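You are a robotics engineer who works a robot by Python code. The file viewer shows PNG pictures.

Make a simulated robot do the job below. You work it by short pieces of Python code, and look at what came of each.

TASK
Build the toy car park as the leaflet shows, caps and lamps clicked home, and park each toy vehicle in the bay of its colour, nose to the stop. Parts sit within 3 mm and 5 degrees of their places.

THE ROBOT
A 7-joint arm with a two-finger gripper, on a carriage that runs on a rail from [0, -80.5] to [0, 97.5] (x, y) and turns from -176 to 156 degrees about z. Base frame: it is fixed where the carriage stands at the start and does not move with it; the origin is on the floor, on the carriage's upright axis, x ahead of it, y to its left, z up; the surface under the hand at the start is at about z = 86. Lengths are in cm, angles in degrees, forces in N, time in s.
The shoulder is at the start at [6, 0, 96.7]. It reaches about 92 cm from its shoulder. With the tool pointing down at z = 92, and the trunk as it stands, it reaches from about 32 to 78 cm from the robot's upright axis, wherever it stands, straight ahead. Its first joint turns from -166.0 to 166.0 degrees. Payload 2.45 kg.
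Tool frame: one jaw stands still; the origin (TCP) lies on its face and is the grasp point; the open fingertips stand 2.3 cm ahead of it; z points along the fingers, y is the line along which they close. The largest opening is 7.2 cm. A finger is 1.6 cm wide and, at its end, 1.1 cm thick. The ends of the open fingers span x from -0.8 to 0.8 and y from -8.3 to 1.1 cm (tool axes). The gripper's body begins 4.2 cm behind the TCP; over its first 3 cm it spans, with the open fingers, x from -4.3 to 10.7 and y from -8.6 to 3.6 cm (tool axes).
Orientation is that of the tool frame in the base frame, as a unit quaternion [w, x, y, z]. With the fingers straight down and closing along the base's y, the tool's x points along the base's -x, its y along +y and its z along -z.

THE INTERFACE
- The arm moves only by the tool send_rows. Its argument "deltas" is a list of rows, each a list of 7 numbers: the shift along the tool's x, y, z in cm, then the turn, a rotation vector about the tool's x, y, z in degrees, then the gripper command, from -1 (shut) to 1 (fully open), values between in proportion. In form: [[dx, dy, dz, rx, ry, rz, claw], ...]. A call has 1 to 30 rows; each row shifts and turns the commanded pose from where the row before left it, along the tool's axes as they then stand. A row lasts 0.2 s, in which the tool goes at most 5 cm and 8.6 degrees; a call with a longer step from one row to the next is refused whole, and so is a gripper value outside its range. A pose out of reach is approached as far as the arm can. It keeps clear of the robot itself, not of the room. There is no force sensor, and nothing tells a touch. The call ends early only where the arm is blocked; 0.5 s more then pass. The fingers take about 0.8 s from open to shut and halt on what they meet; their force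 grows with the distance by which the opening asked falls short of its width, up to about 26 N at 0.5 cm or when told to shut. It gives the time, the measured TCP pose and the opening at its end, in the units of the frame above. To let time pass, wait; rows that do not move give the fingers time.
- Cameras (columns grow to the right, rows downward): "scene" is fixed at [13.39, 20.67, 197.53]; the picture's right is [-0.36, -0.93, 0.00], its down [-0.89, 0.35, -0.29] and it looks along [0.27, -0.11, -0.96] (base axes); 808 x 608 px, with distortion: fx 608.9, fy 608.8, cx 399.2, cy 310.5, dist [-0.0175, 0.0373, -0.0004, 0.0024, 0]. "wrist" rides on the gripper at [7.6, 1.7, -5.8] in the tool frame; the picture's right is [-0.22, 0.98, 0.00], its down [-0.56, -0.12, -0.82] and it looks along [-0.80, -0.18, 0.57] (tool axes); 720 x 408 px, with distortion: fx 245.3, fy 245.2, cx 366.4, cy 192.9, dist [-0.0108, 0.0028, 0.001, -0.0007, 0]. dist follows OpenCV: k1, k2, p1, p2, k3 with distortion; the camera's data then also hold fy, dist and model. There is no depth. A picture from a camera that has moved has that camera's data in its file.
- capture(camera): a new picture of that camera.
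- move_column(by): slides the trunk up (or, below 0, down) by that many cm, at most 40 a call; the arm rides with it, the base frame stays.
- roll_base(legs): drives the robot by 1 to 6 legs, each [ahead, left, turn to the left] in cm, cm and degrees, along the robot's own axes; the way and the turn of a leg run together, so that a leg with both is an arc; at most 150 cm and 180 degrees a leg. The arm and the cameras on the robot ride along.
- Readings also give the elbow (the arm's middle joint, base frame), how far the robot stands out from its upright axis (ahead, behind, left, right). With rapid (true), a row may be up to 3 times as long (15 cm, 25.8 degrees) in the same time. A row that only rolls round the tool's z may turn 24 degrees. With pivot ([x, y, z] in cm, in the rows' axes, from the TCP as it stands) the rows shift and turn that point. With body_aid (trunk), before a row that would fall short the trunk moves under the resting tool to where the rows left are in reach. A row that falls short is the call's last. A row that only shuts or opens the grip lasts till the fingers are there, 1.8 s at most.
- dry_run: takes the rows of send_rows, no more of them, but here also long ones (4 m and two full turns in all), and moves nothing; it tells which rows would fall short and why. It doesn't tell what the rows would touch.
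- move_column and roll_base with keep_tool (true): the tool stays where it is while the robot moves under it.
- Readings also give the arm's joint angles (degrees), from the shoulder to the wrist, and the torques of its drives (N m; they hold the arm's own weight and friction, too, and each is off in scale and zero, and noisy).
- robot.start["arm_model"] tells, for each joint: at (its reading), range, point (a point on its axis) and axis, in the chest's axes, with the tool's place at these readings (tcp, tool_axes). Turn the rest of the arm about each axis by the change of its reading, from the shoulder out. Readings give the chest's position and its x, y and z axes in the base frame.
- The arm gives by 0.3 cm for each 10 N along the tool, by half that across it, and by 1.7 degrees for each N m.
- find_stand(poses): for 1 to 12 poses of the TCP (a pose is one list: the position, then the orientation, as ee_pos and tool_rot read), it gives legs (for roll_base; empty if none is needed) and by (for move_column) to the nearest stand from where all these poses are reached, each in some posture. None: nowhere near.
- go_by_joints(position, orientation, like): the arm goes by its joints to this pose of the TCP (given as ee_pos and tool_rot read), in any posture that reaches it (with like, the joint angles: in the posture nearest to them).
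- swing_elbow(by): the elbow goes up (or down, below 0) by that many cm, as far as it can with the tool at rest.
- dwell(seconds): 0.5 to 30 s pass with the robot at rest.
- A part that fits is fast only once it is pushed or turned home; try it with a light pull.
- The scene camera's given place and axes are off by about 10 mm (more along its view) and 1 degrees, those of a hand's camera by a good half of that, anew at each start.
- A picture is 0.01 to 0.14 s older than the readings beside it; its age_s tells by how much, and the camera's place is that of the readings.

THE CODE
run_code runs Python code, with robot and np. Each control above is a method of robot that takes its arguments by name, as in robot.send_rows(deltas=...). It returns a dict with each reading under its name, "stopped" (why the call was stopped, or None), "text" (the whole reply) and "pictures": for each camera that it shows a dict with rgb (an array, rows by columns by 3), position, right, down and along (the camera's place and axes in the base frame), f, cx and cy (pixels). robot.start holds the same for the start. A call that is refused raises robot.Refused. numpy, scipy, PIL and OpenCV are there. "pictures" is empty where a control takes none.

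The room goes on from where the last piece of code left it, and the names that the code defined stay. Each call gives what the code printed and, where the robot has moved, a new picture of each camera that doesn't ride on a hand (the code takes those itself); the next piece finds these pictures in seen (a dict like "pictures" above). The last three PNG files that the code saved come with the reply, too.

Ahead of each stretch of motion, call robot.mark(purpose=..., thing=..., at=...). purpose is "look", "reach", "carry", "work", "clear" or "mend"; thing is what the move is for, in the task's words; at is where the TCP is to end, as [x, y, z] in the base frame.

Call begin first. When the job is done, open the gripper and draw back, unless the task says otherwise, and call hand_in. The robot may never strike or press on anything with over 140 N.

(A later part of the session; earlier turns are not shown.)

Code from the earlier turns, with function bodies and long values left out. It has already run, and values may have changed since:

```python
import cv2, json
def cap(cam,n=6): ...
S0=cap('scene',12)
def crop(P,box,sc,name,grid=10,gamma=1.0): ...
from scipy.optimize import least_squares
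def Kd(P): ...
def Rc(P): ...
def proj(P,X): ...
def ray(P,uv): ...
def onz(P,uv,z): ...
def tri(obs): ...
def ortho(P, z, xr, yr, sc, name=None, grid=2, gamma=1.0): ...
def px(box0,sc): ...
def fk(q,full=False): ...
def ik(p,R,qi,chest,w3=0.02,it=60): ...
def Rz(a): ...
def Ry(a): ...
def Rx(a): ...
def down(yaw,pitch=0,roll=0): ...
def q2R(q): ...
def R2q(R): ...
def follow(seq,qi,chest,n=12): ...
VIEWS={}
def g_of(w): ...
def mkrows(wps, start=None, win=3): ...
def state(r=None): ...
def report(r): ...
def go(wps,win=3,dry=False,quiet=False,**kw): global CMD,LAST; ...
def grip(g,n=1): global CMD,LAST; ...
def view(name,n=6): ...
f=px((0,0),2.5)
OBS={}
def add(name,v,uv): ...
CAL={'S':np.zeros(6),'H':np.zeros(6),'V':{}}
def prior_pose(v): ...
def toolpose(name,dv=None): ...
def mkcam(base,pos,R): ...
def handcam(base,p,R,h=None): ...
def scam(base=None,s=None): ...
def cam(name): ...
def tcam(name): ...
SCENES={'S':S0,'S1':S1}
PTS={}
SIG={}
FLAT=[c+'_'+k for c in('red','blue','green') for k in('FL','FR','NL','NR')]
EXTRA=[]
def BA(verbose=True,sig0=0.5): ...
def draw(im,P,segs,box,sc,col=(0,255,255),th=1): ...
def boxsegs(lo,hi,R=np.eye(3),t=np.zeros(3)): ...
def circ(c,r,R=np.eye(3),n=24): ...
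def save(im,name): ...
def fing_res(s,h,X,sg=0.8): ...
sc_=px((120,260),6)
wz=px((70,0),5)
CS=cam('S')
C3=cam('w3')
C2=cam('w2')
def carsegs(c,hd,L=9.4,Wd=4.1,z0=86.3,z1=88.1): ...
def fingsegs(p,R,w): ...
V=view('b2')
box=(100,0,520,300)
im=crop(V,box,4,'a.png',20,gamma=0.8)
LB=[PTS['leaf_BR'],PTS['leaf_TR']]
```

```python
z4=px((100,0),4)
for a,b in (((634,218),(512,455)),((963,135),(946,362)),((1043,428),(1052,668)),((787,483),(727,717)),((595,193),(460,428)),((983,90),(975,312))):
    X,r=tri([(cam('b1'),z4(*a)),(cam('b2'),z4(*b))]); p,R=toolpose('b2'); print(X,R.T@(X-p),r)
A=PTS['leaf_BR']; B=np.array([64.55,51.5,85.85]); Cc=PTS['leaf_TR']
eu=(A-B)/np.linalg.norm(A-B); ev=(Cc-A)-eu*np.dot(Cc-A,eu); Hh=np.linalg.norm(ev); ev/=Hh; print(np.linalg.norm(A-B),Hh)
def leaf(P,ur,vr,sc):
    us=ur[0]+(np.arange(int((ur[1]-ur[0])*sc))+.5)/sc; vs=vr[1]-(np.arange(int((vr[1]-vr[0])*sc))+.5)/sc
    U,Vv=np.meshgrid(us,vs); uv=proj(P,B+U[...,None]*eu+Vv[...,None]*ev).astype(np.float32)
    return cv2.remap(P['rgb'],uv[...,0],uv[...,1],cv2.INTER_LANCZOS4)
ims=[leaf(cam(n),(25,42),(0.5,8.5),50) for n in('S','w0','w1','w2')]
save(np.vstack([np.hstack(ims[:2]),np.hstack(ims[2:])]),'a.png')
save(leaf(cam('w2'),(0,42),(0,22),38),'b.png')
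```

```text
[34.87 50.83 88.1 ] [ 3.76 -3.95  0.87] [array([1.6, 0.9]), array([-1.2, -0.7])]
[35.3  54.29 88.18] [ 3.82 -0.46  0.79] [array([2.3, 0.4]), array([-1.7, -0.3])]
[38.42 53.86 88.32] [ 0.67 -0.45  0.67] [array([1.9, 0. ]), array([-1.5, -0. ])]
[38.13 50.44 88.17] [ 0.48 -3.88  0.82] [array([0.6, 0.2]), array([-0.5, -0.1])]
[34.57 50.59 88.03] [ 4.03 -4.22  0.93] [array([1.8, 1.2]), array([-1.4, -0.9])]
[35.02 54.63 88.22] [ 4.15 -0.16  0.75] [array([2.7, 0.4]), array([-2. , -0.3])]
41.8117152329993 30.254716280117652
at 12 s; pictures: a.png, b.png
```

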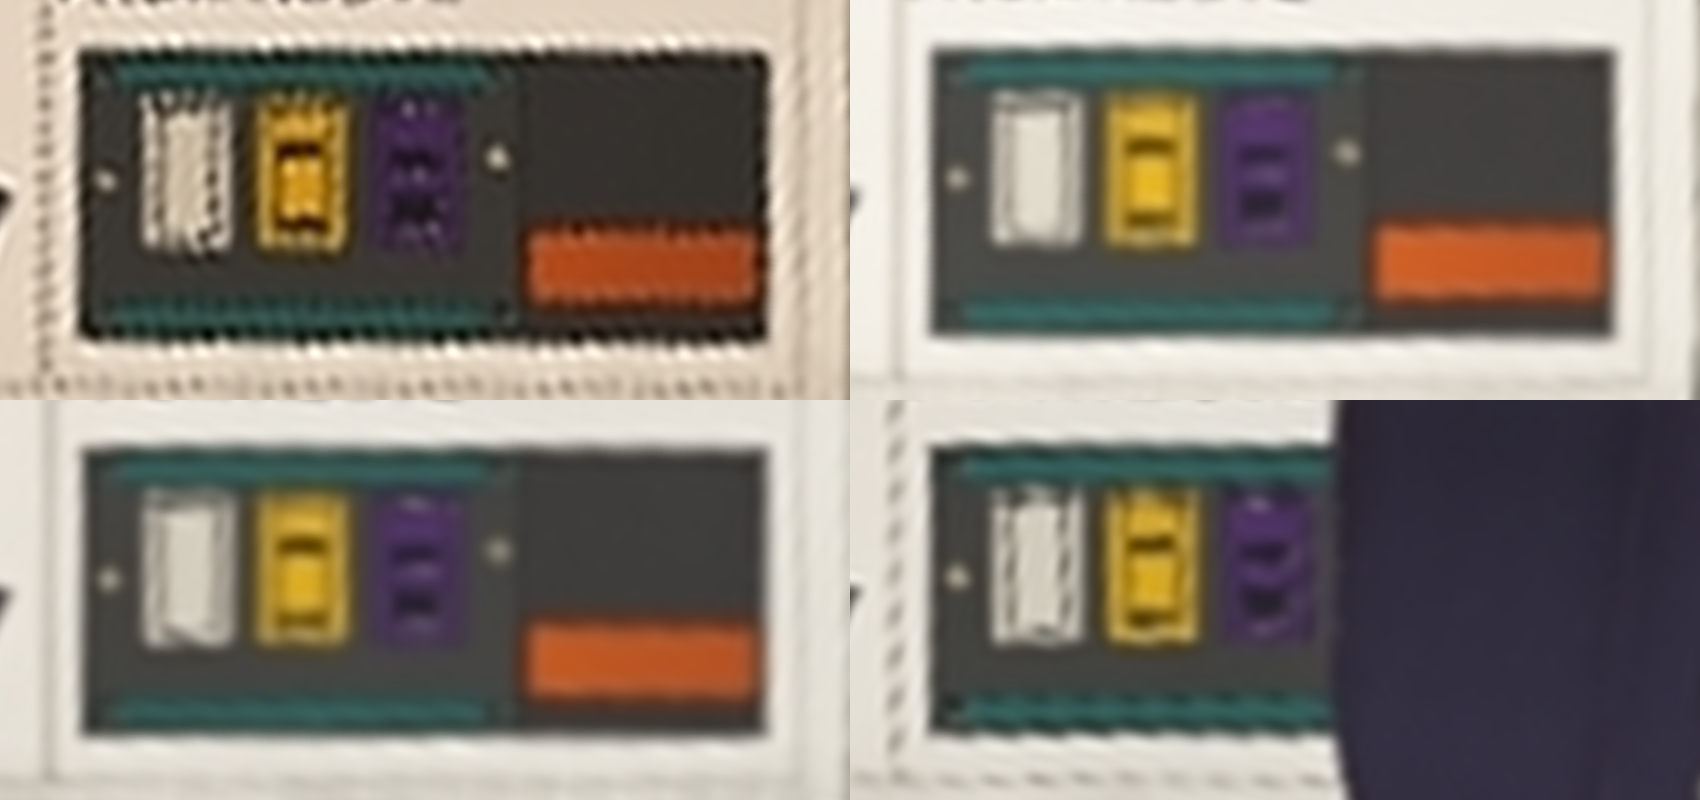

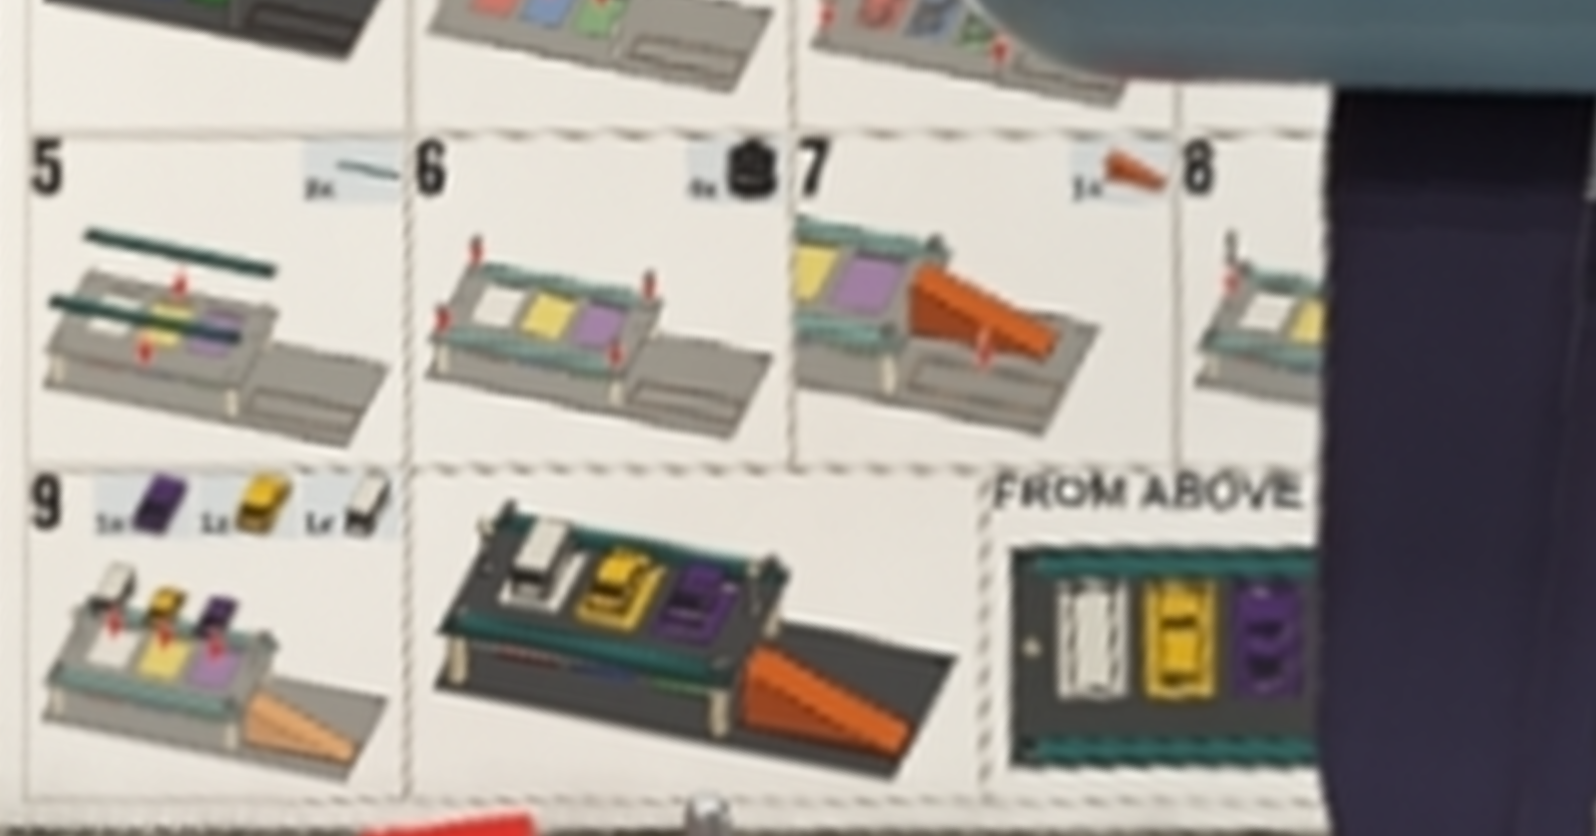

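```python
T=tcam('b2')
pts=onz(T,np.array([z4(*b) for b in((512,455),(946,362),(1052,668),(727,717))]),0.8); print(pts)
print('centre y',pts[:,1].mean(),'heading',np.degrees(np.arctan2((pts[0,1]+pts[1,1]-pts[2,1]-pts[3,1])/2,(pts[0,0]+pts[1,0]-pts[2,0]-pts[3,0])/2)), np.degrees(np.arctan2(pts[0,0]-pts[1,0],pts[1,1]-pts[0,1])))
for c in('red','blue','green'): print(c,np.mean([PTS[c+'_'+k] for k in('FL','FR','NL','NR')],0))
ortho(cam('w2'),86.46,(38,57),(-3,32),45,'a.png',1)
```

```text
[[ 3.77 -3.87  0.8 ]
 [ 3.8  -0.42  0.8 ]
 [ 0.5  -0.43  0.8 ]
 [ 0.48 -3.85  0.8 ]]
centre y -2.1419113477495477 heading -0.10611753365859698 -0.3714171096953017
red [46.33 22.41 86.47]
blue [46.37 13.9  86.46]
green [46.35  5.35 86.46]
at 12 s; pictures: a.png
```

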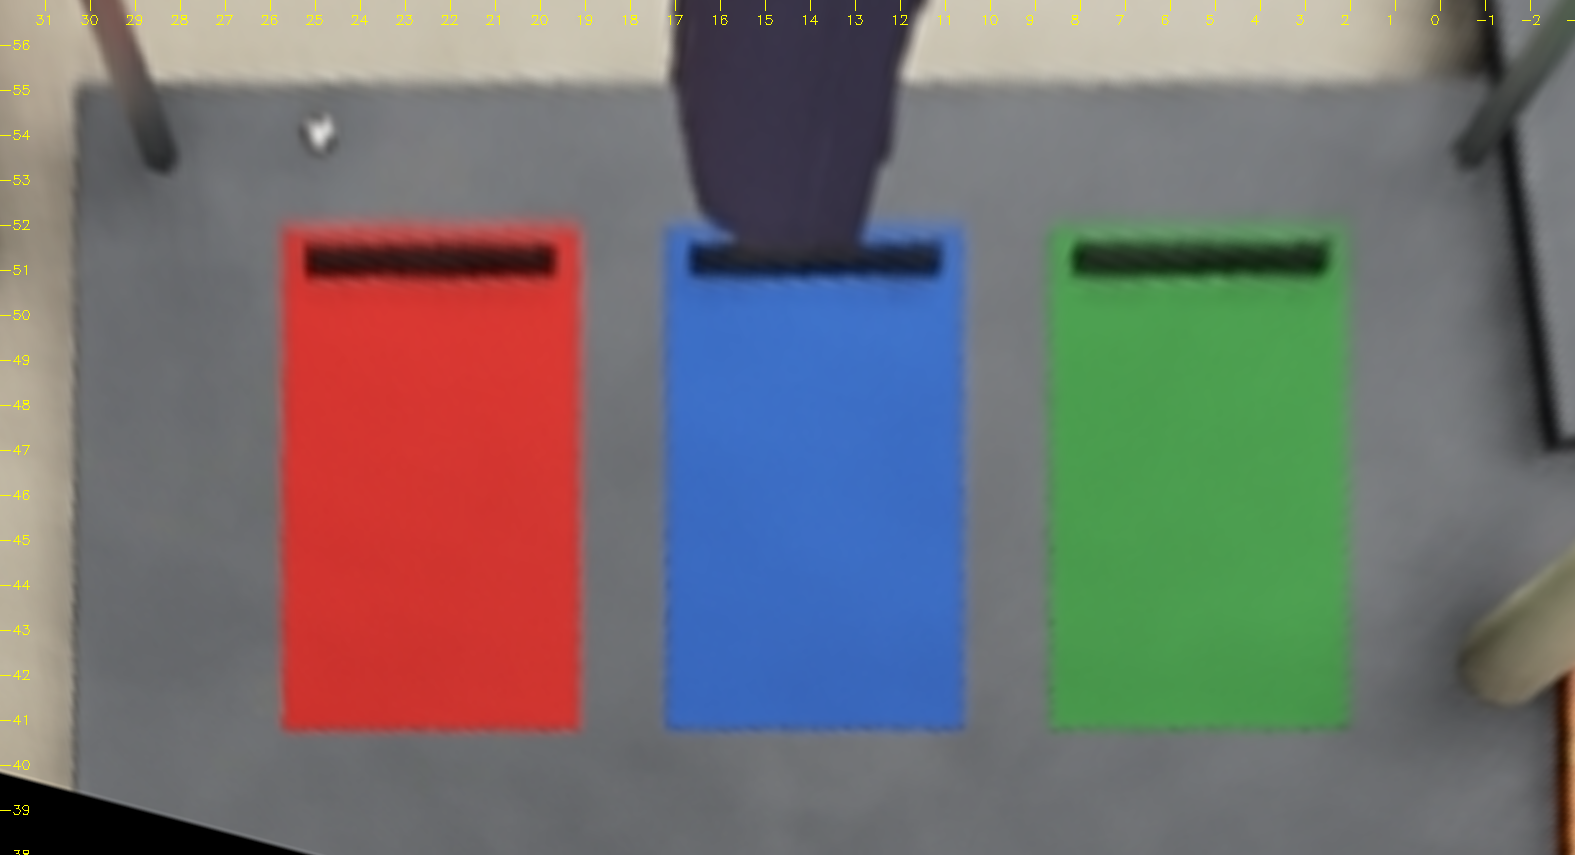

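```python
robot.mark(purpose='carry',thing='blue toy vehicle',at=[45.97,16.0,89.6])
r=go([([39.1,54.3,95.5],12),([44.5,38,96.5,-3],22),([45.97,18,95.5,0],22),([45.97,16.0,91.6,0],10)])
V=view('b3'); box=(0,0,720,320); im=crop(V,box,2.5,None,20,gamma=0.8)
def poly(ks): return [(PTS[a],PTS[b]) for a,b in zip(ks,ks[1:]+ks[:1])]
BAYS=sum([poly([c+'_'+k for k in('FL','FR','NR','NL')]) for c in('red','blue','green')],[])
draw(im,cam('b3'),BAYS,box,2.5); save(im,'a.png')
```

```text
t 15.2 pos [45.89 16.09 91.55] err [-0.08  0.09 -0.05] roterr [0. 0. 0.] w 3.99 stopped None 
  q [34.6, 26.2, 45.3, 123.3, -40.9, 47.9, 17.1] tau [-0.87, -14.14, 2.85, -5.98, -0.16, 0.07, -0.06]
at 15 s; pictures: scene, a.png
```

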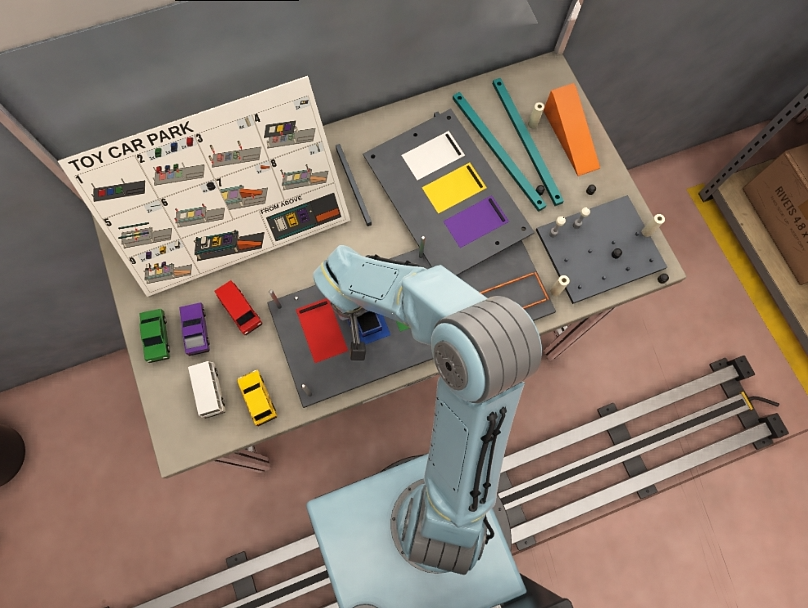

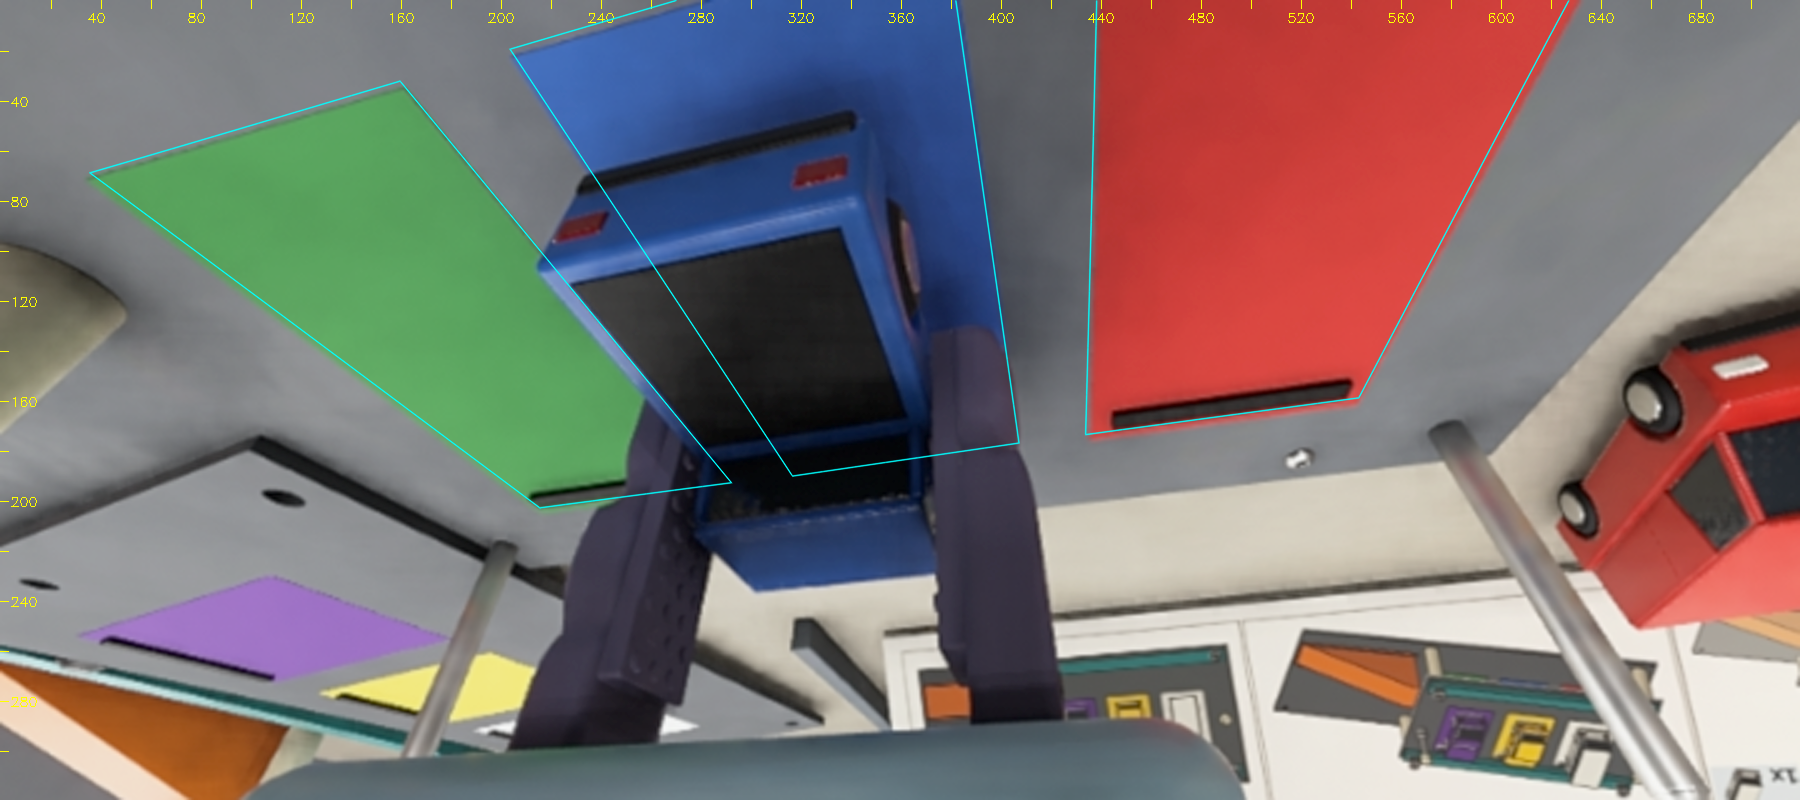

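```python
T=tcam('w0'); g2=px((0,0),2)
for uv in [(90,815),(150,700),(185,650),(240,612),(400,600),(600,590),(800,578),(930,575),(970,600),(1000,660),(1043,815)]:
    print(uv,[onz(T,g2(*uv),z).round(2) for z in(-4.2,-4.6,-5.2)], ray(T,g2(*uv)))
crop(seen['scene'],(300,240,400,370),10,'a.png')
```

```text
(90, 815) [array([16.25, 14.91, -4.2 ]), array([13.41, 10.49, -4.6 ]), array([ 9.15,  3.86, -5.2 ])] [-0.54 -0.84 -0.08]
(150, 700) [array([-15.12, -34.3 ,  -4.2 ]), array([ -7.83, -22.82,  -4.6 ]), array([ 3.12, -5.6 , -5.2 ])] [-0.54 -0.84  0.03]
(185, 650) [array([ -0.55, -11.21,  -4.2 ]), array([ 2.04, -7.19, -4.6 ]), array([ 5.92, -1.16, -5.2 ])] [-0.54 -0.84  0.08]
(240, 612) [array([ 2.16, -6.43, -4.2 ]), array([ 3.87, -3.95, -4.6 ]), array([ 6.44, -0.24, -5.2 ])] [-0.56 -0.82  0.13]
(400, 600) [array([ 2.33, -3.87, -4.2 ]), array([ 3.99, -2.22, -4.6 ]), array([ 6.47,  0.25, -5.2 ])] [-0.7  -0.7   0.17]
(600, 590) [array([ 2.3 , -1.37, -4.2 ]), array([ 3.96, -0.53, -4.6 ]), array([ 6.46,  0.73, -5.2 ])] [-0.87 -0.44  0.21]
(800, 578) [array([ 2.33,  0.79, -4.2 ]), array([ 3.99,  0.93, -4.6 ]), array([ 6.47,  1.15, -5.2 ])] [-0.97 -0.08  0.23]
(930, 575) [array([ 2.16,  2.05, -4.2 ]), array([ 3.87,  1.79, -4.6 ]), array([ 6.44,  1.39, -5.2 ])] [-0.96  0.15  0.22]
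(970, 600) [array([ 0.85,  2.64, -4.2 ]), array([ 2.98,  2.19, -4.6 ]), array([ 6.19,  1.5 , -5.2 ])] [-0.96  0.21  0.18]
(1000, 660) [array([-5.93,  4.39, -4.2 ]), array([-1.6 ,  3.37, -4.6 ]), array([ 4.88,  1.84, -5.2 ])] [-0.97  0.23  0.09]
(1043, 815) [array([19.38, -1.6 , -4.2 ]), array([15.53, -0.68, -4.6 ]), array([ 9.75,  0.69, -5.2 ])] [-0.97  0.23 -0.1 ]
at 15 s; pictures: a.png
```

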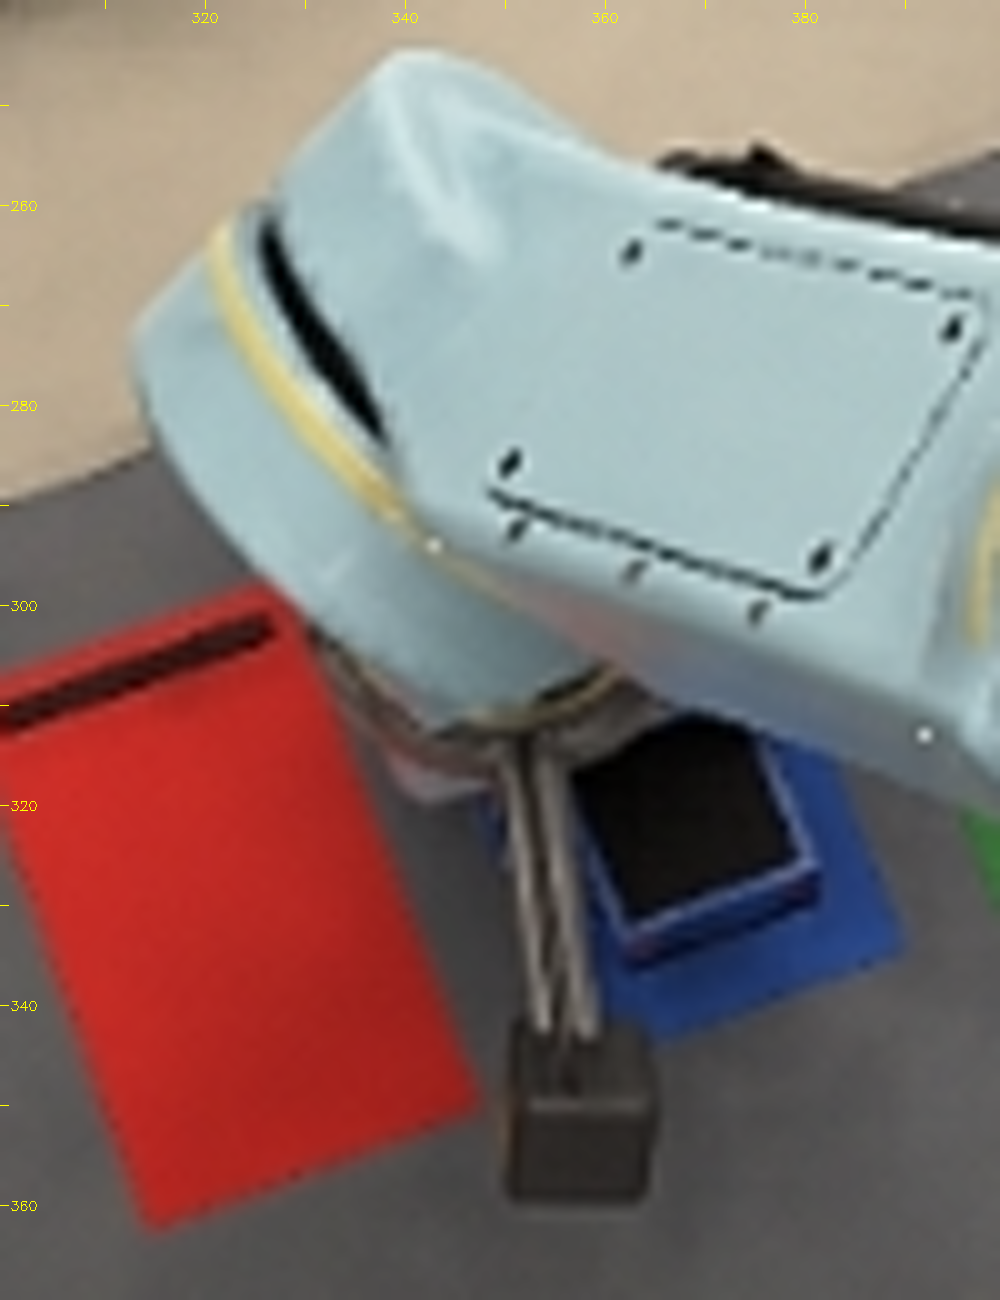

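```python
r=go([([46.05,15.98,89.6],5)])
V=view('b4')
robot.mark(purpose='clear',thing='blue toy vehicle',at=[46.05,16.2,94])
r=go([([46.05,15.98,89.6,0,0,0,g_of(5.0)],5,40,0.2),([46.05,16.15,89.6],5,40,0.4),([46.05,16.2,94],10)],win=2)
V=view('b5')
robot.mark(purpose='reach',thing='red toy vehicle',at=[55.36,33.2,89.3])
r=go([([47,19,99,-35,0,0,g_of(5.2)],15,42),([55.36,33.2,99,-164.1],20,42)])
V=view('r0'); box=(0,0,720,320); im=crop(V,box,2.5,None,20,gamma=0.8)
draw(im,cam('r0'),BAYS+carsegs((55.4,35.6),-164.1,9.2,4.2),box,2.5); save(im,'a.png')
im=crop(VIEWS['b5'],box,2.5,None,20,gamma=0.8); draw(im,cam('b5'),BAYS+carsegs((46.35,13.9),0,9.2,4.2,86.96,88.8),box,2.5); save(im,'b.png')
```

```text
t 16.4 pos [46.16 16.08 89.78] err [0.11 0.1  0.18] roterr [0. 0. 0.] w 3.99 stopped None 
  q [32.6, 28.2, 42.9, 124.2, -42.7, 44.8, 20.3] tau [-0.94, -14.1, 2.5, -4.56, -0.16, -0.02, 0.0]
t 18.5 pos [45.97 16.23 94.06] err [-0.08  0.03  0.06] roterr [ 0.   -0.23  0.  ] w 4.96 stopped None 
  q [36.0, 23.4, 46.8, 121.8, -38.2, 51.6, 12.9] tau [-0.71, -12.62, 2.42, -6.01, -0.15, -0.05, 0.0]
t 23.4 pos [55.38 33.24 99.02] err [0.02 0.04 0.02] roterr [ 0.    0.   -0.03] w 5.21 stopped None 
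  q [-12.9, 28.9, 10.4, 92.2, -25.1, 70.0, 169.8] tau [-0.15, -19.64, 0.97, -7.38, 0.1, -0.18, -0.03]
at 23 s; pictures: scene, a.png, b.png
```

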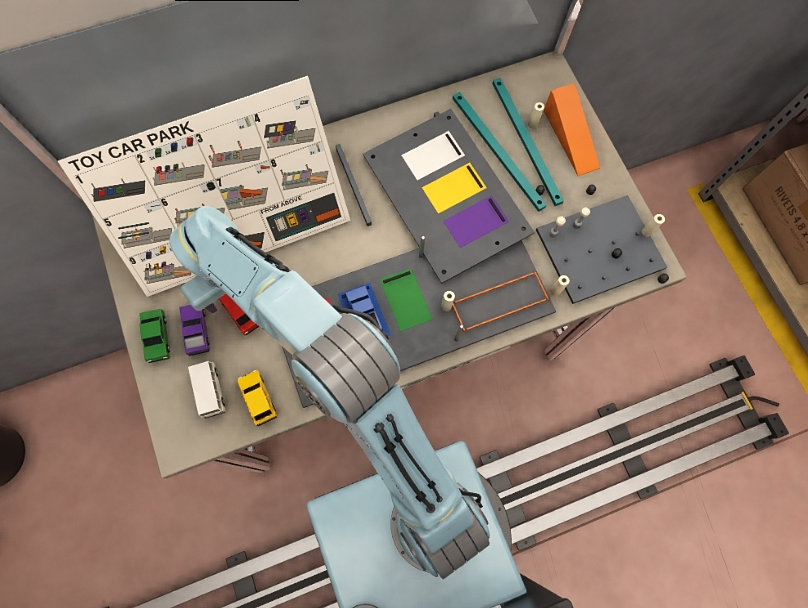

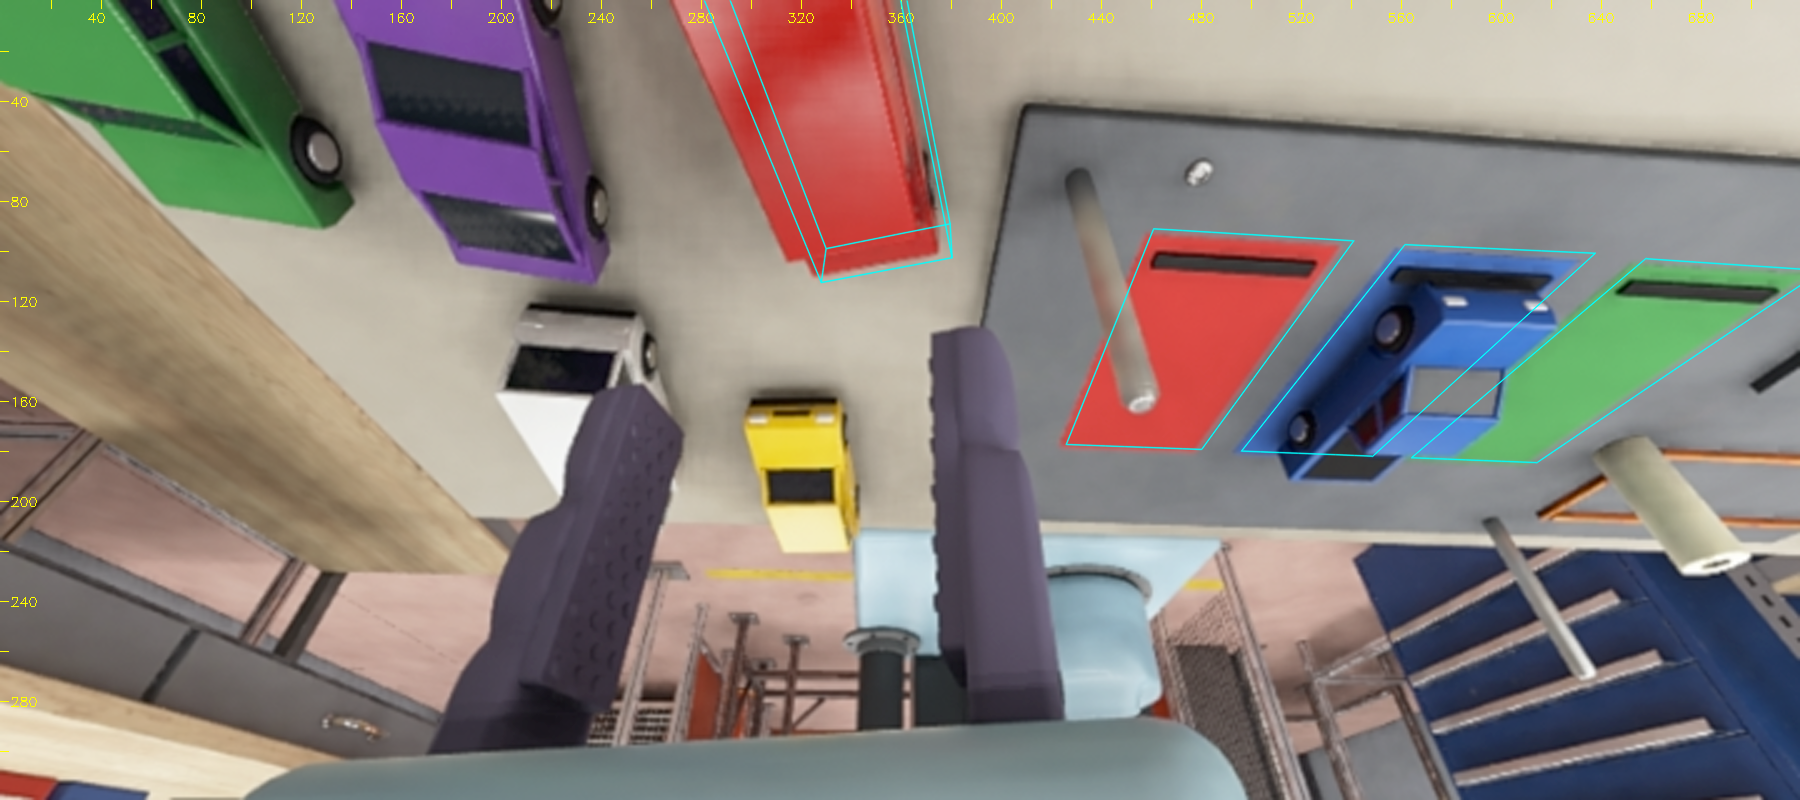

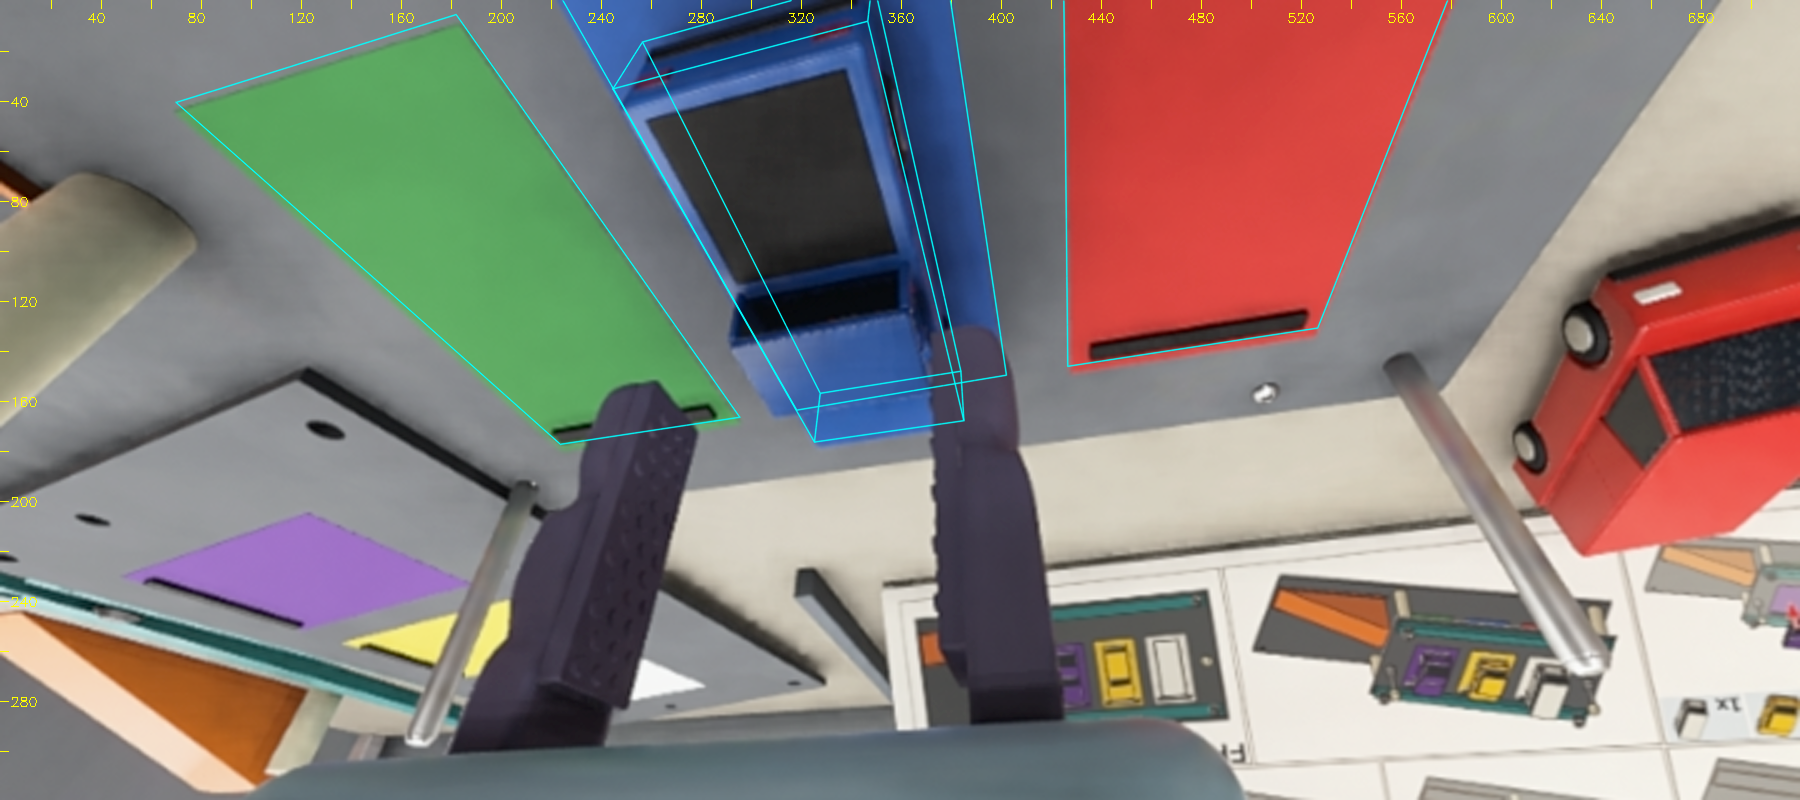

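```python
from scipy.ndimage import map_coordinates, gaussian_filter1d
def samp(img,uv): return np.stack([map_coordinates(img[...,c],[uv[...,1],uv[...,0]],order=1,mode='nearest') for c in range(3)],-1)
def undist(P,uv):
    K,d=Kd(P); return cv2.undistortPointsIter(np.asarray(uv,float).reshape(-1,1,2),K,d,None,K,(3,50,1e-10)).reshape(-1,2)
def projU(P,X):
    c=(np.asarray(X,float)-P['position'])@Rc(P); return np.stack([P['f']*c[...,0]/c[...,2]+P['cx'],P['fy']*c[...,1]/c[...,2]+P['cy']],-1)
def iscol(c,name):
    r,g,b=c
    return {'red':r>1.8*g and r>1.8*b,'blue':b>1.5*r and b>1.25*g,'green':g>1.3*r and g>1.3*b,'yellow':r>1.35*b and g>1.3*b and r>140,'purple':b>1.35*g and r>1.1*g and b>90,'white':min(c)>190,
            'grey':max(c)-min(c)<0.22*max(c) and 50<max(c)<175,'teal':g>1.3*r and b>1.3*r,'orange':r>1.3*g and g>1.2*b,'any':True}[name]
def edge_obs(P,A,B,inside,cin,cout='grey',rng=4.0,margin=0.06,minpts=8):
    H,Wd=P['rgb'].shape[:2]; img=P['f32']
    a,b=proj(P,[A,B]); 
    if a[0]<-5000 or b[0]<-5000: return None
    n=int(np.clip(np.linalg.norm(a-b),10,150)); ss=np.linspace(margin,1-margin,n); X=A+ss[:,None]*(B-A)
    uv=proj(P,X); t=proj(P,X+0.01*(B-A))-uv; t/=np.linalg.norm(t,axis=1)[:,None]+1e-9; nr=np.c_[-t[:,1],t[:,0]]
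    sg=np.sign(np.sum((proj(P,X+0.05*(inside-X))-uv)*nr,1)); nr*=sg[:,None]
    ds=np.arange(-rng-2,rng+2.01,0.25); out=[]
    for u,m in zip(uv,nr):
        if not(7<u[0]<Wd-8 and 7<u[1]<H-8): continue
        pr=samp(img,u+ds[:,None]*m); g=np.linalg.norm(gaussian_filter1d(pr,2,axis=0,order=1),axis=1)
        best=None
        for i in range(8,len(ds)-8):
            if g[i]>=g[i-1] and g[i]>g[i+1] and g[i]>1.5 and iscol(pr[i+8],cin) and iscol(pr[i-8],cout) and (best is None or g[i]>g[best]): best=i
        if best is None: continue
        ci,co=pr[best+8],pr[best-8]; s=(pr[best-8:best+9]-co)@(ci-co)/np.dot(ci-co,ci-co)
        d=ds[best+8]-np.trapz(np.clip(s,-.2,1.2),dx=0.25) if hasattr(np,'trapz') else ds[best+8]-np.trapezoid(np.clip(s,-.2,1.2),dx=0.25)
        out.append(u+d*m)
    if len(out)<minpts: return None
    q=undist(P,out); best=None; rs=np.random.RandomState(0)
    for it in range(60):
        i,j=rs.choice(len(q),2,replace=False); d=q[j]-q[i]; d/=np.linalg.norm(d)+1e-9; e=np.abs((q-q[i])@np.array([-d[1],d[0]]))<0.4
        if best is None or e.sum()>best.sum(): best=e
    q=q[best]
    if len(q)<minpts: return None
    c=q.mean(0); d=np.linalg.svd(q-c)[2][0]; tt=(q-c)@d
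    aU,bU=projU(P,[A,B]); dd=(bU-aU)/np.linalg.norm(bU-aU)
    if abs(d[0]*dd[1]-d[1]*dd[0])>0.08: return None
    return np.array([c+d*np.percentile(tt,10),c+d*np.percentile(tt,90)]),len(q)
LINES={}
def bay_lines(v,cols=('red','blue','green'),rng=4):
    P=cam(v); cnt=0
    for c in cols:
        ks=[c+'_'+k for k in('FL','FR','NR','NL')]; cen=np.mean([PTS[k] for k in ks],0)
        for a,b in zip(ks,ks[1:]+ks[:1]):
            LINES.pop((v,a,b),None)
            o=edge_obs(P,PTS[a],PTS[b],cen,c,rng=rng)
            if o: LINES[(v,a,b)]=o; cnt+=1
    return cnt
def linres(P,A,B,q):
    a,b=projU(P,[A,B]); d=(b-a)/np.linalg.norm(b-a); return (q-a)@np.array([-d[1],d[0]])
def BA(verbose=True,sig0=0.5,sigl=0.25):
    ln={k for (v,a,b) in LINES for k in(a,b)}
    names=[k for k in OBS if len(OBS[k])>=2 or k in ln]+[k for k in ln if k not in OBS]
    vs=[v for v in VIEWS if any(v in OBS.get(k,{}) for k in names) or any(l[0]==v for l in LINES)]
    for k in names:
        if k not in PTS: PTS[k]=tri([(cam(v),uv) for v,uv in OBS[k].items()])[0]
    x0=np.r_[CAL['S'],CAL['H'],np.concatenate([CAL['V'].get(v,np.zeros(6)) for v in vs]),np.concatenate([PTS[k] for k in names])]
    nv=len(vs); idx={k:i for i,k in enumerate(names)}; per={}
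    for k in names:
        for v,uv in OBS.get(k,{}).items(): per.setdefault(v,[[],[]])[0].append((idx[k],uv,SIG.get((k,v),sig0),k))
    for (v,a,b),(q,n) in LINES.items(): per.setdefault(v,[[],[]])[1].append((idx[a],idx[b],q,sigl*max(1,np.sqrt(30/n)),a+'-'+b))
    PP={}
    for v,(l,m) in per.items():
        PP[v]=((np.array([a[0] for a in l],int),np.array([a[1] for a in l]).reshape(-1,2),np.array([a[2] for a in l]),[a[3] for a in l]),
               (np.array([a[0] for a in m],int),np.array([a[1] for a in m],int),np.array([a[2] for a in m]).reshape(-1,2,2),np.array([a[3] for a in m]),[a[4] for a in m]))
    fl=[idx[k] for k in FLAT if k in idx]
    def rob(e):
        n=np.maximum(np.linalg.norm(e,axis=1),1e-3); return (e*(np.sqrt(4*np.log1p(n**2/4))/n)[:,None]).ravel()
    def vres(v,s,h,dv,X,show=False):
        (ii,uv,sg,ks),(ia,ib,q,sl,kl)=PP[v]; out=[]
        P=scam(S0,s) if v in SCENES else handcam(VIEWS[v],*toolpose(v,dv),h); msg=''
        if len(ii):
            e=proj(P,X[ii])-uv; out.append(rob(e/sg[:,None]))
            if show: msg+='pts %d rms %.2f %s'%(len(ii),np.sqrt((e**2).mean()),[(k,ee.round(1)) for k,ee,ss in zip(ks,e,sg) if np.linalg.norm(ee)>3*ss])
        if len(ia):
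            a=projU(P,X[ia]);b=projU(P,X[ib]); d=(b-a)/np.linalg.norm(b-a,axis=1)[:,None]; nr=np.c_[-d[:,1],d[:,0]]
            e=np.einsum('nij,nj->ni',q-a[:,None],nr); out.append(rob(e/sl[:,None]))
            if show: msg+=' lines %d rms %.2f %s'%(len(ia),np.sqrt((e**2).mean()),[(k,ee.round(1)) for k,ee,ss in zip(kl,e,sl) if np.linalg.norm(ee)>4*ss])
        if show: print(v,msg,'' if v in SCENES else dv)
        return np.concatenate(out)
    def split(x): return x[:6],x[6:12],x[12:12+6*nv].reshape(-1,6),x[12+6*nv:].reshape(-1,3)
    def pri(x):
        s,h,dv,X=split(x)
        return np.concatenate([s/np.array([1,1,1.5,1,1,1]),h/np.array([.5,.5,.5,.6,.6,.6]),(dv/np.array([.05,.05,.05,.1,.1,.1])).ravel(),(X[fl,2]-X[fl,2].mean())/0.005]+[fn(s,h,{k:X[i] for k,i in idx.items()}) for fn in EXTRA])
    def blk(v,x,show=False):
        s,h,dv,X=split(x); return vres(v,s,h,None if v in SCENES else dv[vs.index(v)],X,show)
    dep={v:(list(range(6)) if v in SCENES else list(range(6,12))+list(range(12+6*vs.index(v),18+6*vs.index(v))))+[12+6*nv+3*i+c for i in set(PP[v][0][0])|set(PP[v][1][0])|set(PP[v][1][1]) for c in range(3)] for v in PP}
    def res(x): return np.concatenate([blk(v,x) for v in PP]+[pri(x)])
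    def jac(x):
        Js=[]
        for v in list(PP)+[None]:
            fn=(lambda x:blk(v,x)) if v else pri; r0=fn(x); J=np.zeros((len(r0),len(x)))
            for j in (dep[v] if v else range(len(x))):
                xx=x.copy(); xx[j]+=1e-5; J[:,j]=(fn(xx)-r0)/1e-5
            Js.append(J)
        return np.vstack(Js)
    sol=least_squares(res,x0,jac,method='lm',max_nfev=25,xtol=1e-6,ftol=1e-5); x=sol.x
    CAL['S']=x[:6];CAL['H']=x[6:12]
    for i,v in enumerate(vs): CAL['V'][v]=x[12+6*i:18+6*i]
    for k,i in idx.items(): PTS[k]=x[12+6*nv+3*i:15+6*nv+3*i]
    if verbose:
        for v in PP: blk(v,x,True)
    C=np.linalg.pinv(sol.jac.T@sol.jac); sd=np.sqrt(np.diag(C))
    print('S',CAL['S'],sd[:6]);print('H',CAL['H'],sd[6:12])
for k,v in [('red_FL',(1150,233)),('red_FR',(1350,243)),('red_NL',(1061,445)),('red_NR',(1198,450)),('stud',(1198,172)),('base_FL',(1026,108))][:5]: add(k,'r0',f(*v)); SIG[(k,'r0')]=1.0
for v in('S','w0','w1','w2','w3','b3','b5','r0'): print(v,bay_lines(v,('red','green') if v in('b3','b5','r0') else ('red','blue','green')),end=' ')
import time; t0=time.time(); BA(); print(time.time()-t0)
for k in FLAT: print(k,PTS[k])
print(fing_res(None,CAL['H'],None,1))
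```

```text
S 12 w0 9 w1 11 w2 12 w3 11 b3 7 b5 7 r0 8 S pts 49 rms 0.23 [] lines 12 rms 0.18 [] 
w0 pts 38 rms 0.24 [] lines 9 rms 0.13 [] [ 0.03  0.05 -0.02  0.   -0.03 -0.05]
w1 pts 30 rms 0.41 [('red_FL', array([-1.9,  0.7]))] lines 11 rms 0.09 [] [-0.   -0.02  0.05  0.01 -0.05 -0.07]
w2 pts 25 rms 0.24 [] lines 12 rms 0.11 [] [ 0.02 -0.02  0.   -0.   -0.04 -0.06]
w3 pts 12 rms 0.47 [('red_FR', array([1.8, 0.6]))] lines 11 rms 0.51 [('green_FL-green_FR', array([1.5, 1.6]))] [-0.06  0.   -0.   -0.09  0.08 -0.02]
r0 pts 5 rms 1.22 [('red_FR', array([-3.1,  0.6]))] lines 8 rms 0.13 [] [ 0.07 -0.05  0.02 -0.08  0.01  0.05]
b3  lines 7 rms 2.18 [('green_FL-green_FR', array([5.8, 5.8]))] [-0.    0.   -0.01  0.01  0.    0.05]
b5  lines 7 rms 0.10 [] [-0.05  0.03 -0.04  0.02  0.05 -0.01]
S [ 0.02  0.35  0.04 -0.75  0.22  0.16] [0.36 0.27 0.2  0.13 0.19 0.08]
H [-0.01 -0.49  0.31 -0.19 -0.38 -0.38] [0.03 0.02 0.03 0.05 0.07 0.07]
13.149399280548096
red_FL [51.94 25.84 86.69]
red_FR [51.97 19.21 86.69]
red_NL [40.73 25.81 86.68]
red_NR [40.76 19.2  86.68]
blue_FL [51.91 17.35 86.68]
blue_FR [52.03 10.71 86.68]
blue_NL [40.76 17.3  86.69]
blue_NR [40.77 10.7  86.68]
green_FL [51.97  8.85 86.68]
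green_FR [52.    2.21 86.68]
green_NL [40.76  8.82 86.68]
green_NR [40.77  2.18 86.68]
[-1.08 -0.19 -0.28 -0.18  0.28  0.67  0.03 -0.34  0.9   0.32 -1.69  0.67  1.24]
at 23 s; pictures: none, as the robot has not moved
```

```python
def prune(th=1.0):
    for key,(q,n) in list(LINES.items()):
        e=linres(cam(key[0]),PTS[key[1]],PTS[key[2]],q)
        if np.abs(e).max()>th: print('drop',key,e); del LINES[key]
prune()
for k in FLAT:
    for v in list(OBS[k]): SIG[(k,v)]=1.5
BA(False)
def bays(): return sum([poly([c+'_'+k for k in('FL','FR','NR','NL')]) for c in('red','blue','green')],[])
for c in('red','blue','green'): print(c,np.mean([PTS[c+'_'+k] for k in('FL','FR','NL','NR')],0))
ims=[ortho(cam(v),z,(48,64),(30,42),45,None,1) for v,z in(('r0',88.0),('r0',90.4),('S',90.4))]
save(np.hstack(ims),'a.png')
ims=[ortho(cam(v),z,(48,64),(30,42),45,None,1) for v,z in(('w2',88.0),('w2',90.4),('b5',88))]
save(np.hstack(ims),'b.png')
```

```text
drop ('w3', 'green_FL', 'green_FR') [1.51 1.6 ]
drop ('b3', 'green_FL', 'green_FR') [5.77 5.75]
S [-0.05  0.34  0.03 -0.75  0.18  0.19] [0.37 0.28 0.2  0.14 0.2  0.08]
H [-0.   -0.49  0.32 -0.19 -0.43 -0.41] [0.03 0.02 0.03 0.05 0.07 0.07]
red [46.35 22.52 86.7 ]
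blue [46.37 14.02 86.69]
green [46.39  5.52 86.69]
at 23 s; pictures: a.png, b.png
```

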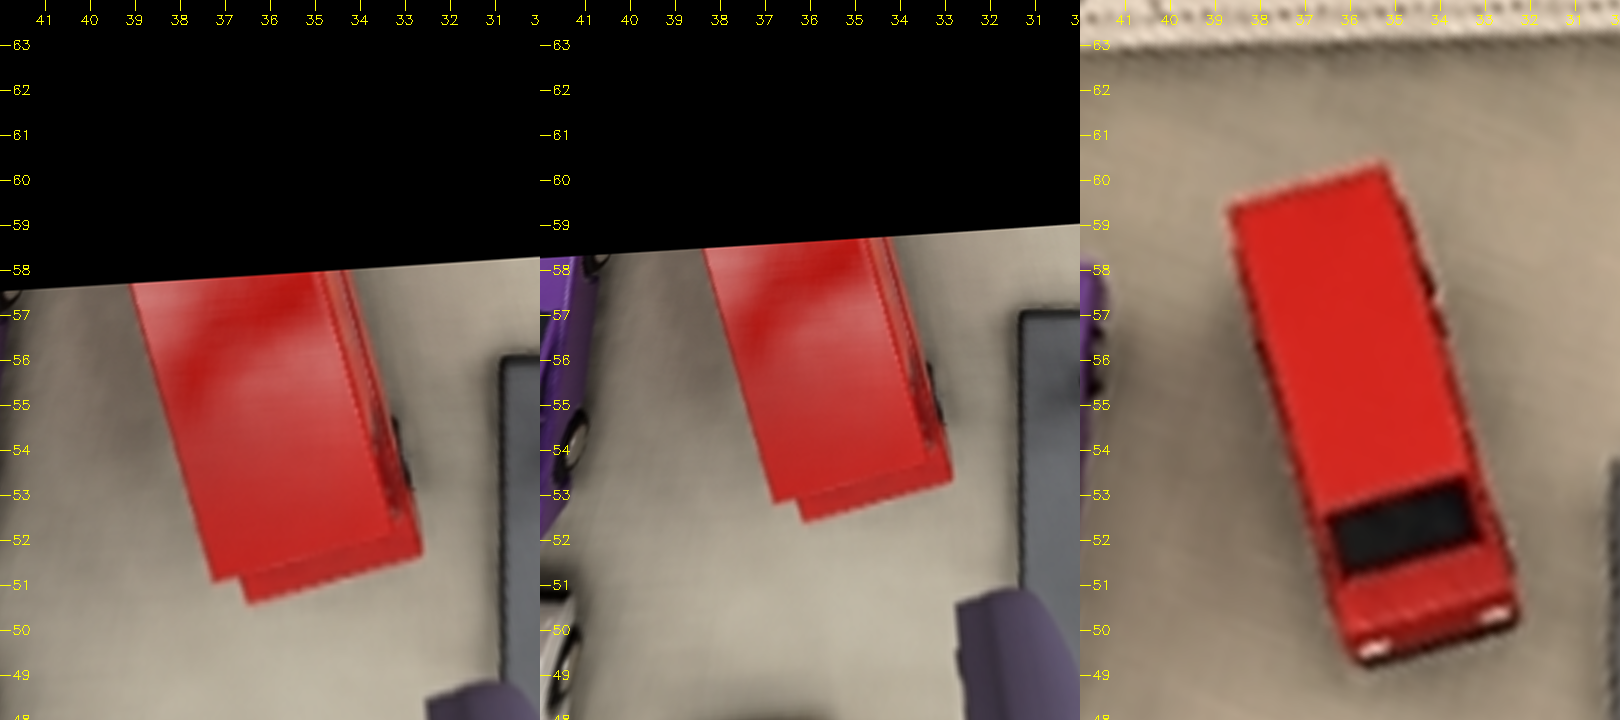

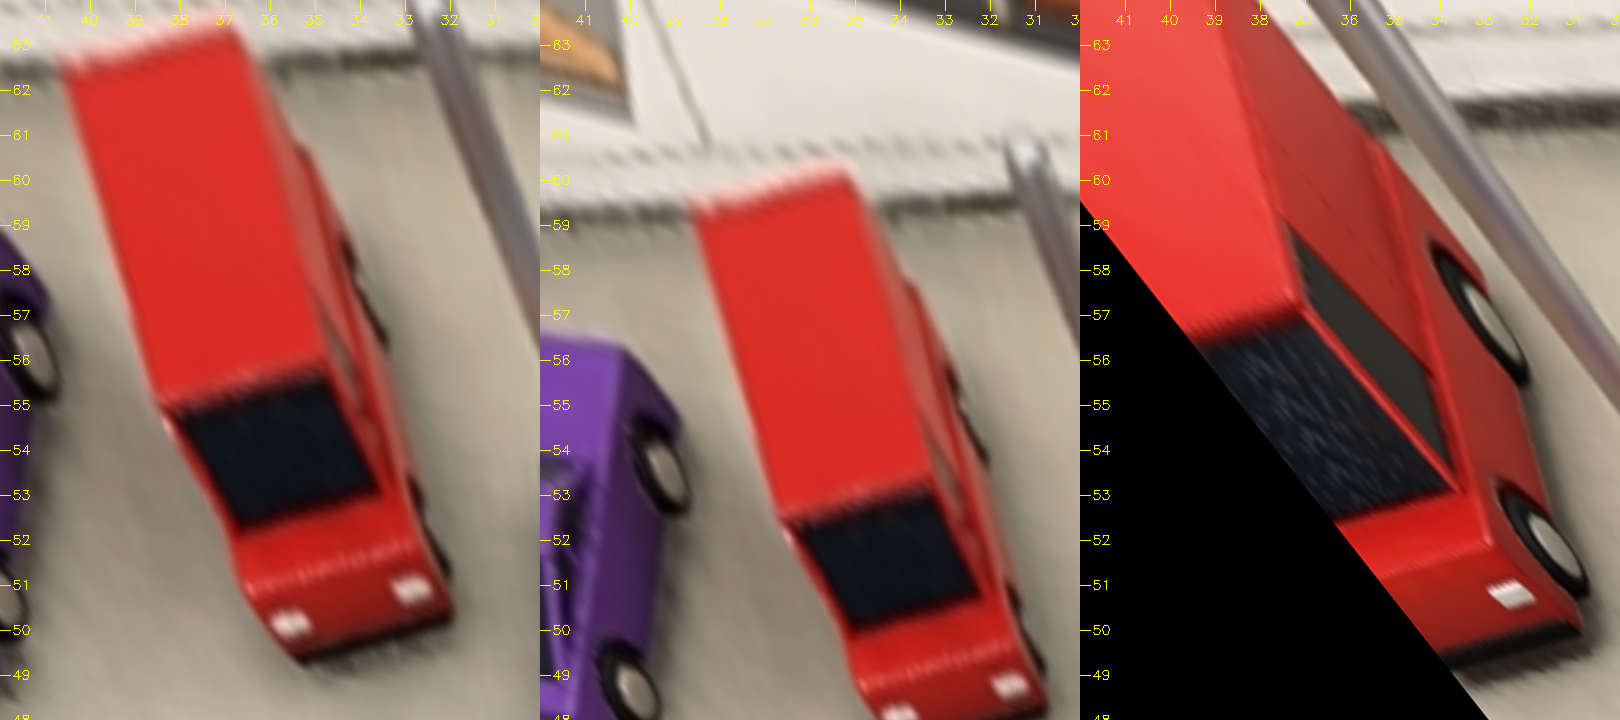

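```python
wp=[([55.63,33.4,93,-164.7],12),([55.63,33.4,89.3],7)]
go(wp,dry=True)
r=go(wp); V=view('r1')
r=grip(-1); V=view('r2'); crop(V,(100,0,520,300),4,'a.png',20,gamma=0.8)
```

```text
8 rows every row is in reach
t 25.5 pos [55.64 33.49 89.22] err [ 0.01  0.09 -0.08] roterr [0.21 0.14 0.21] w 5.21 stopped None 
  q [-28.6, 36.7, -12.2, 98.0, -4.2, 54.2, 161.8] tau [-0.84, -20.39, -1.71, -7.07, -0.03, 0.05, 0.06]
t 26.3 pos [55.63 33.51 89.23] err [-0.    0.11 -0.07] roterr [0.21 0.14 0.21] w 4.0 stopped None 
  q [-28.6, 36.7, -12.3, 98.0, -4.2, 54.2, 161.8] tau [-0.62, -20.77, -2.0, -6.73, -0.01, -0.01, 0.02]
at 26 s; pictures: scene, a.png
```

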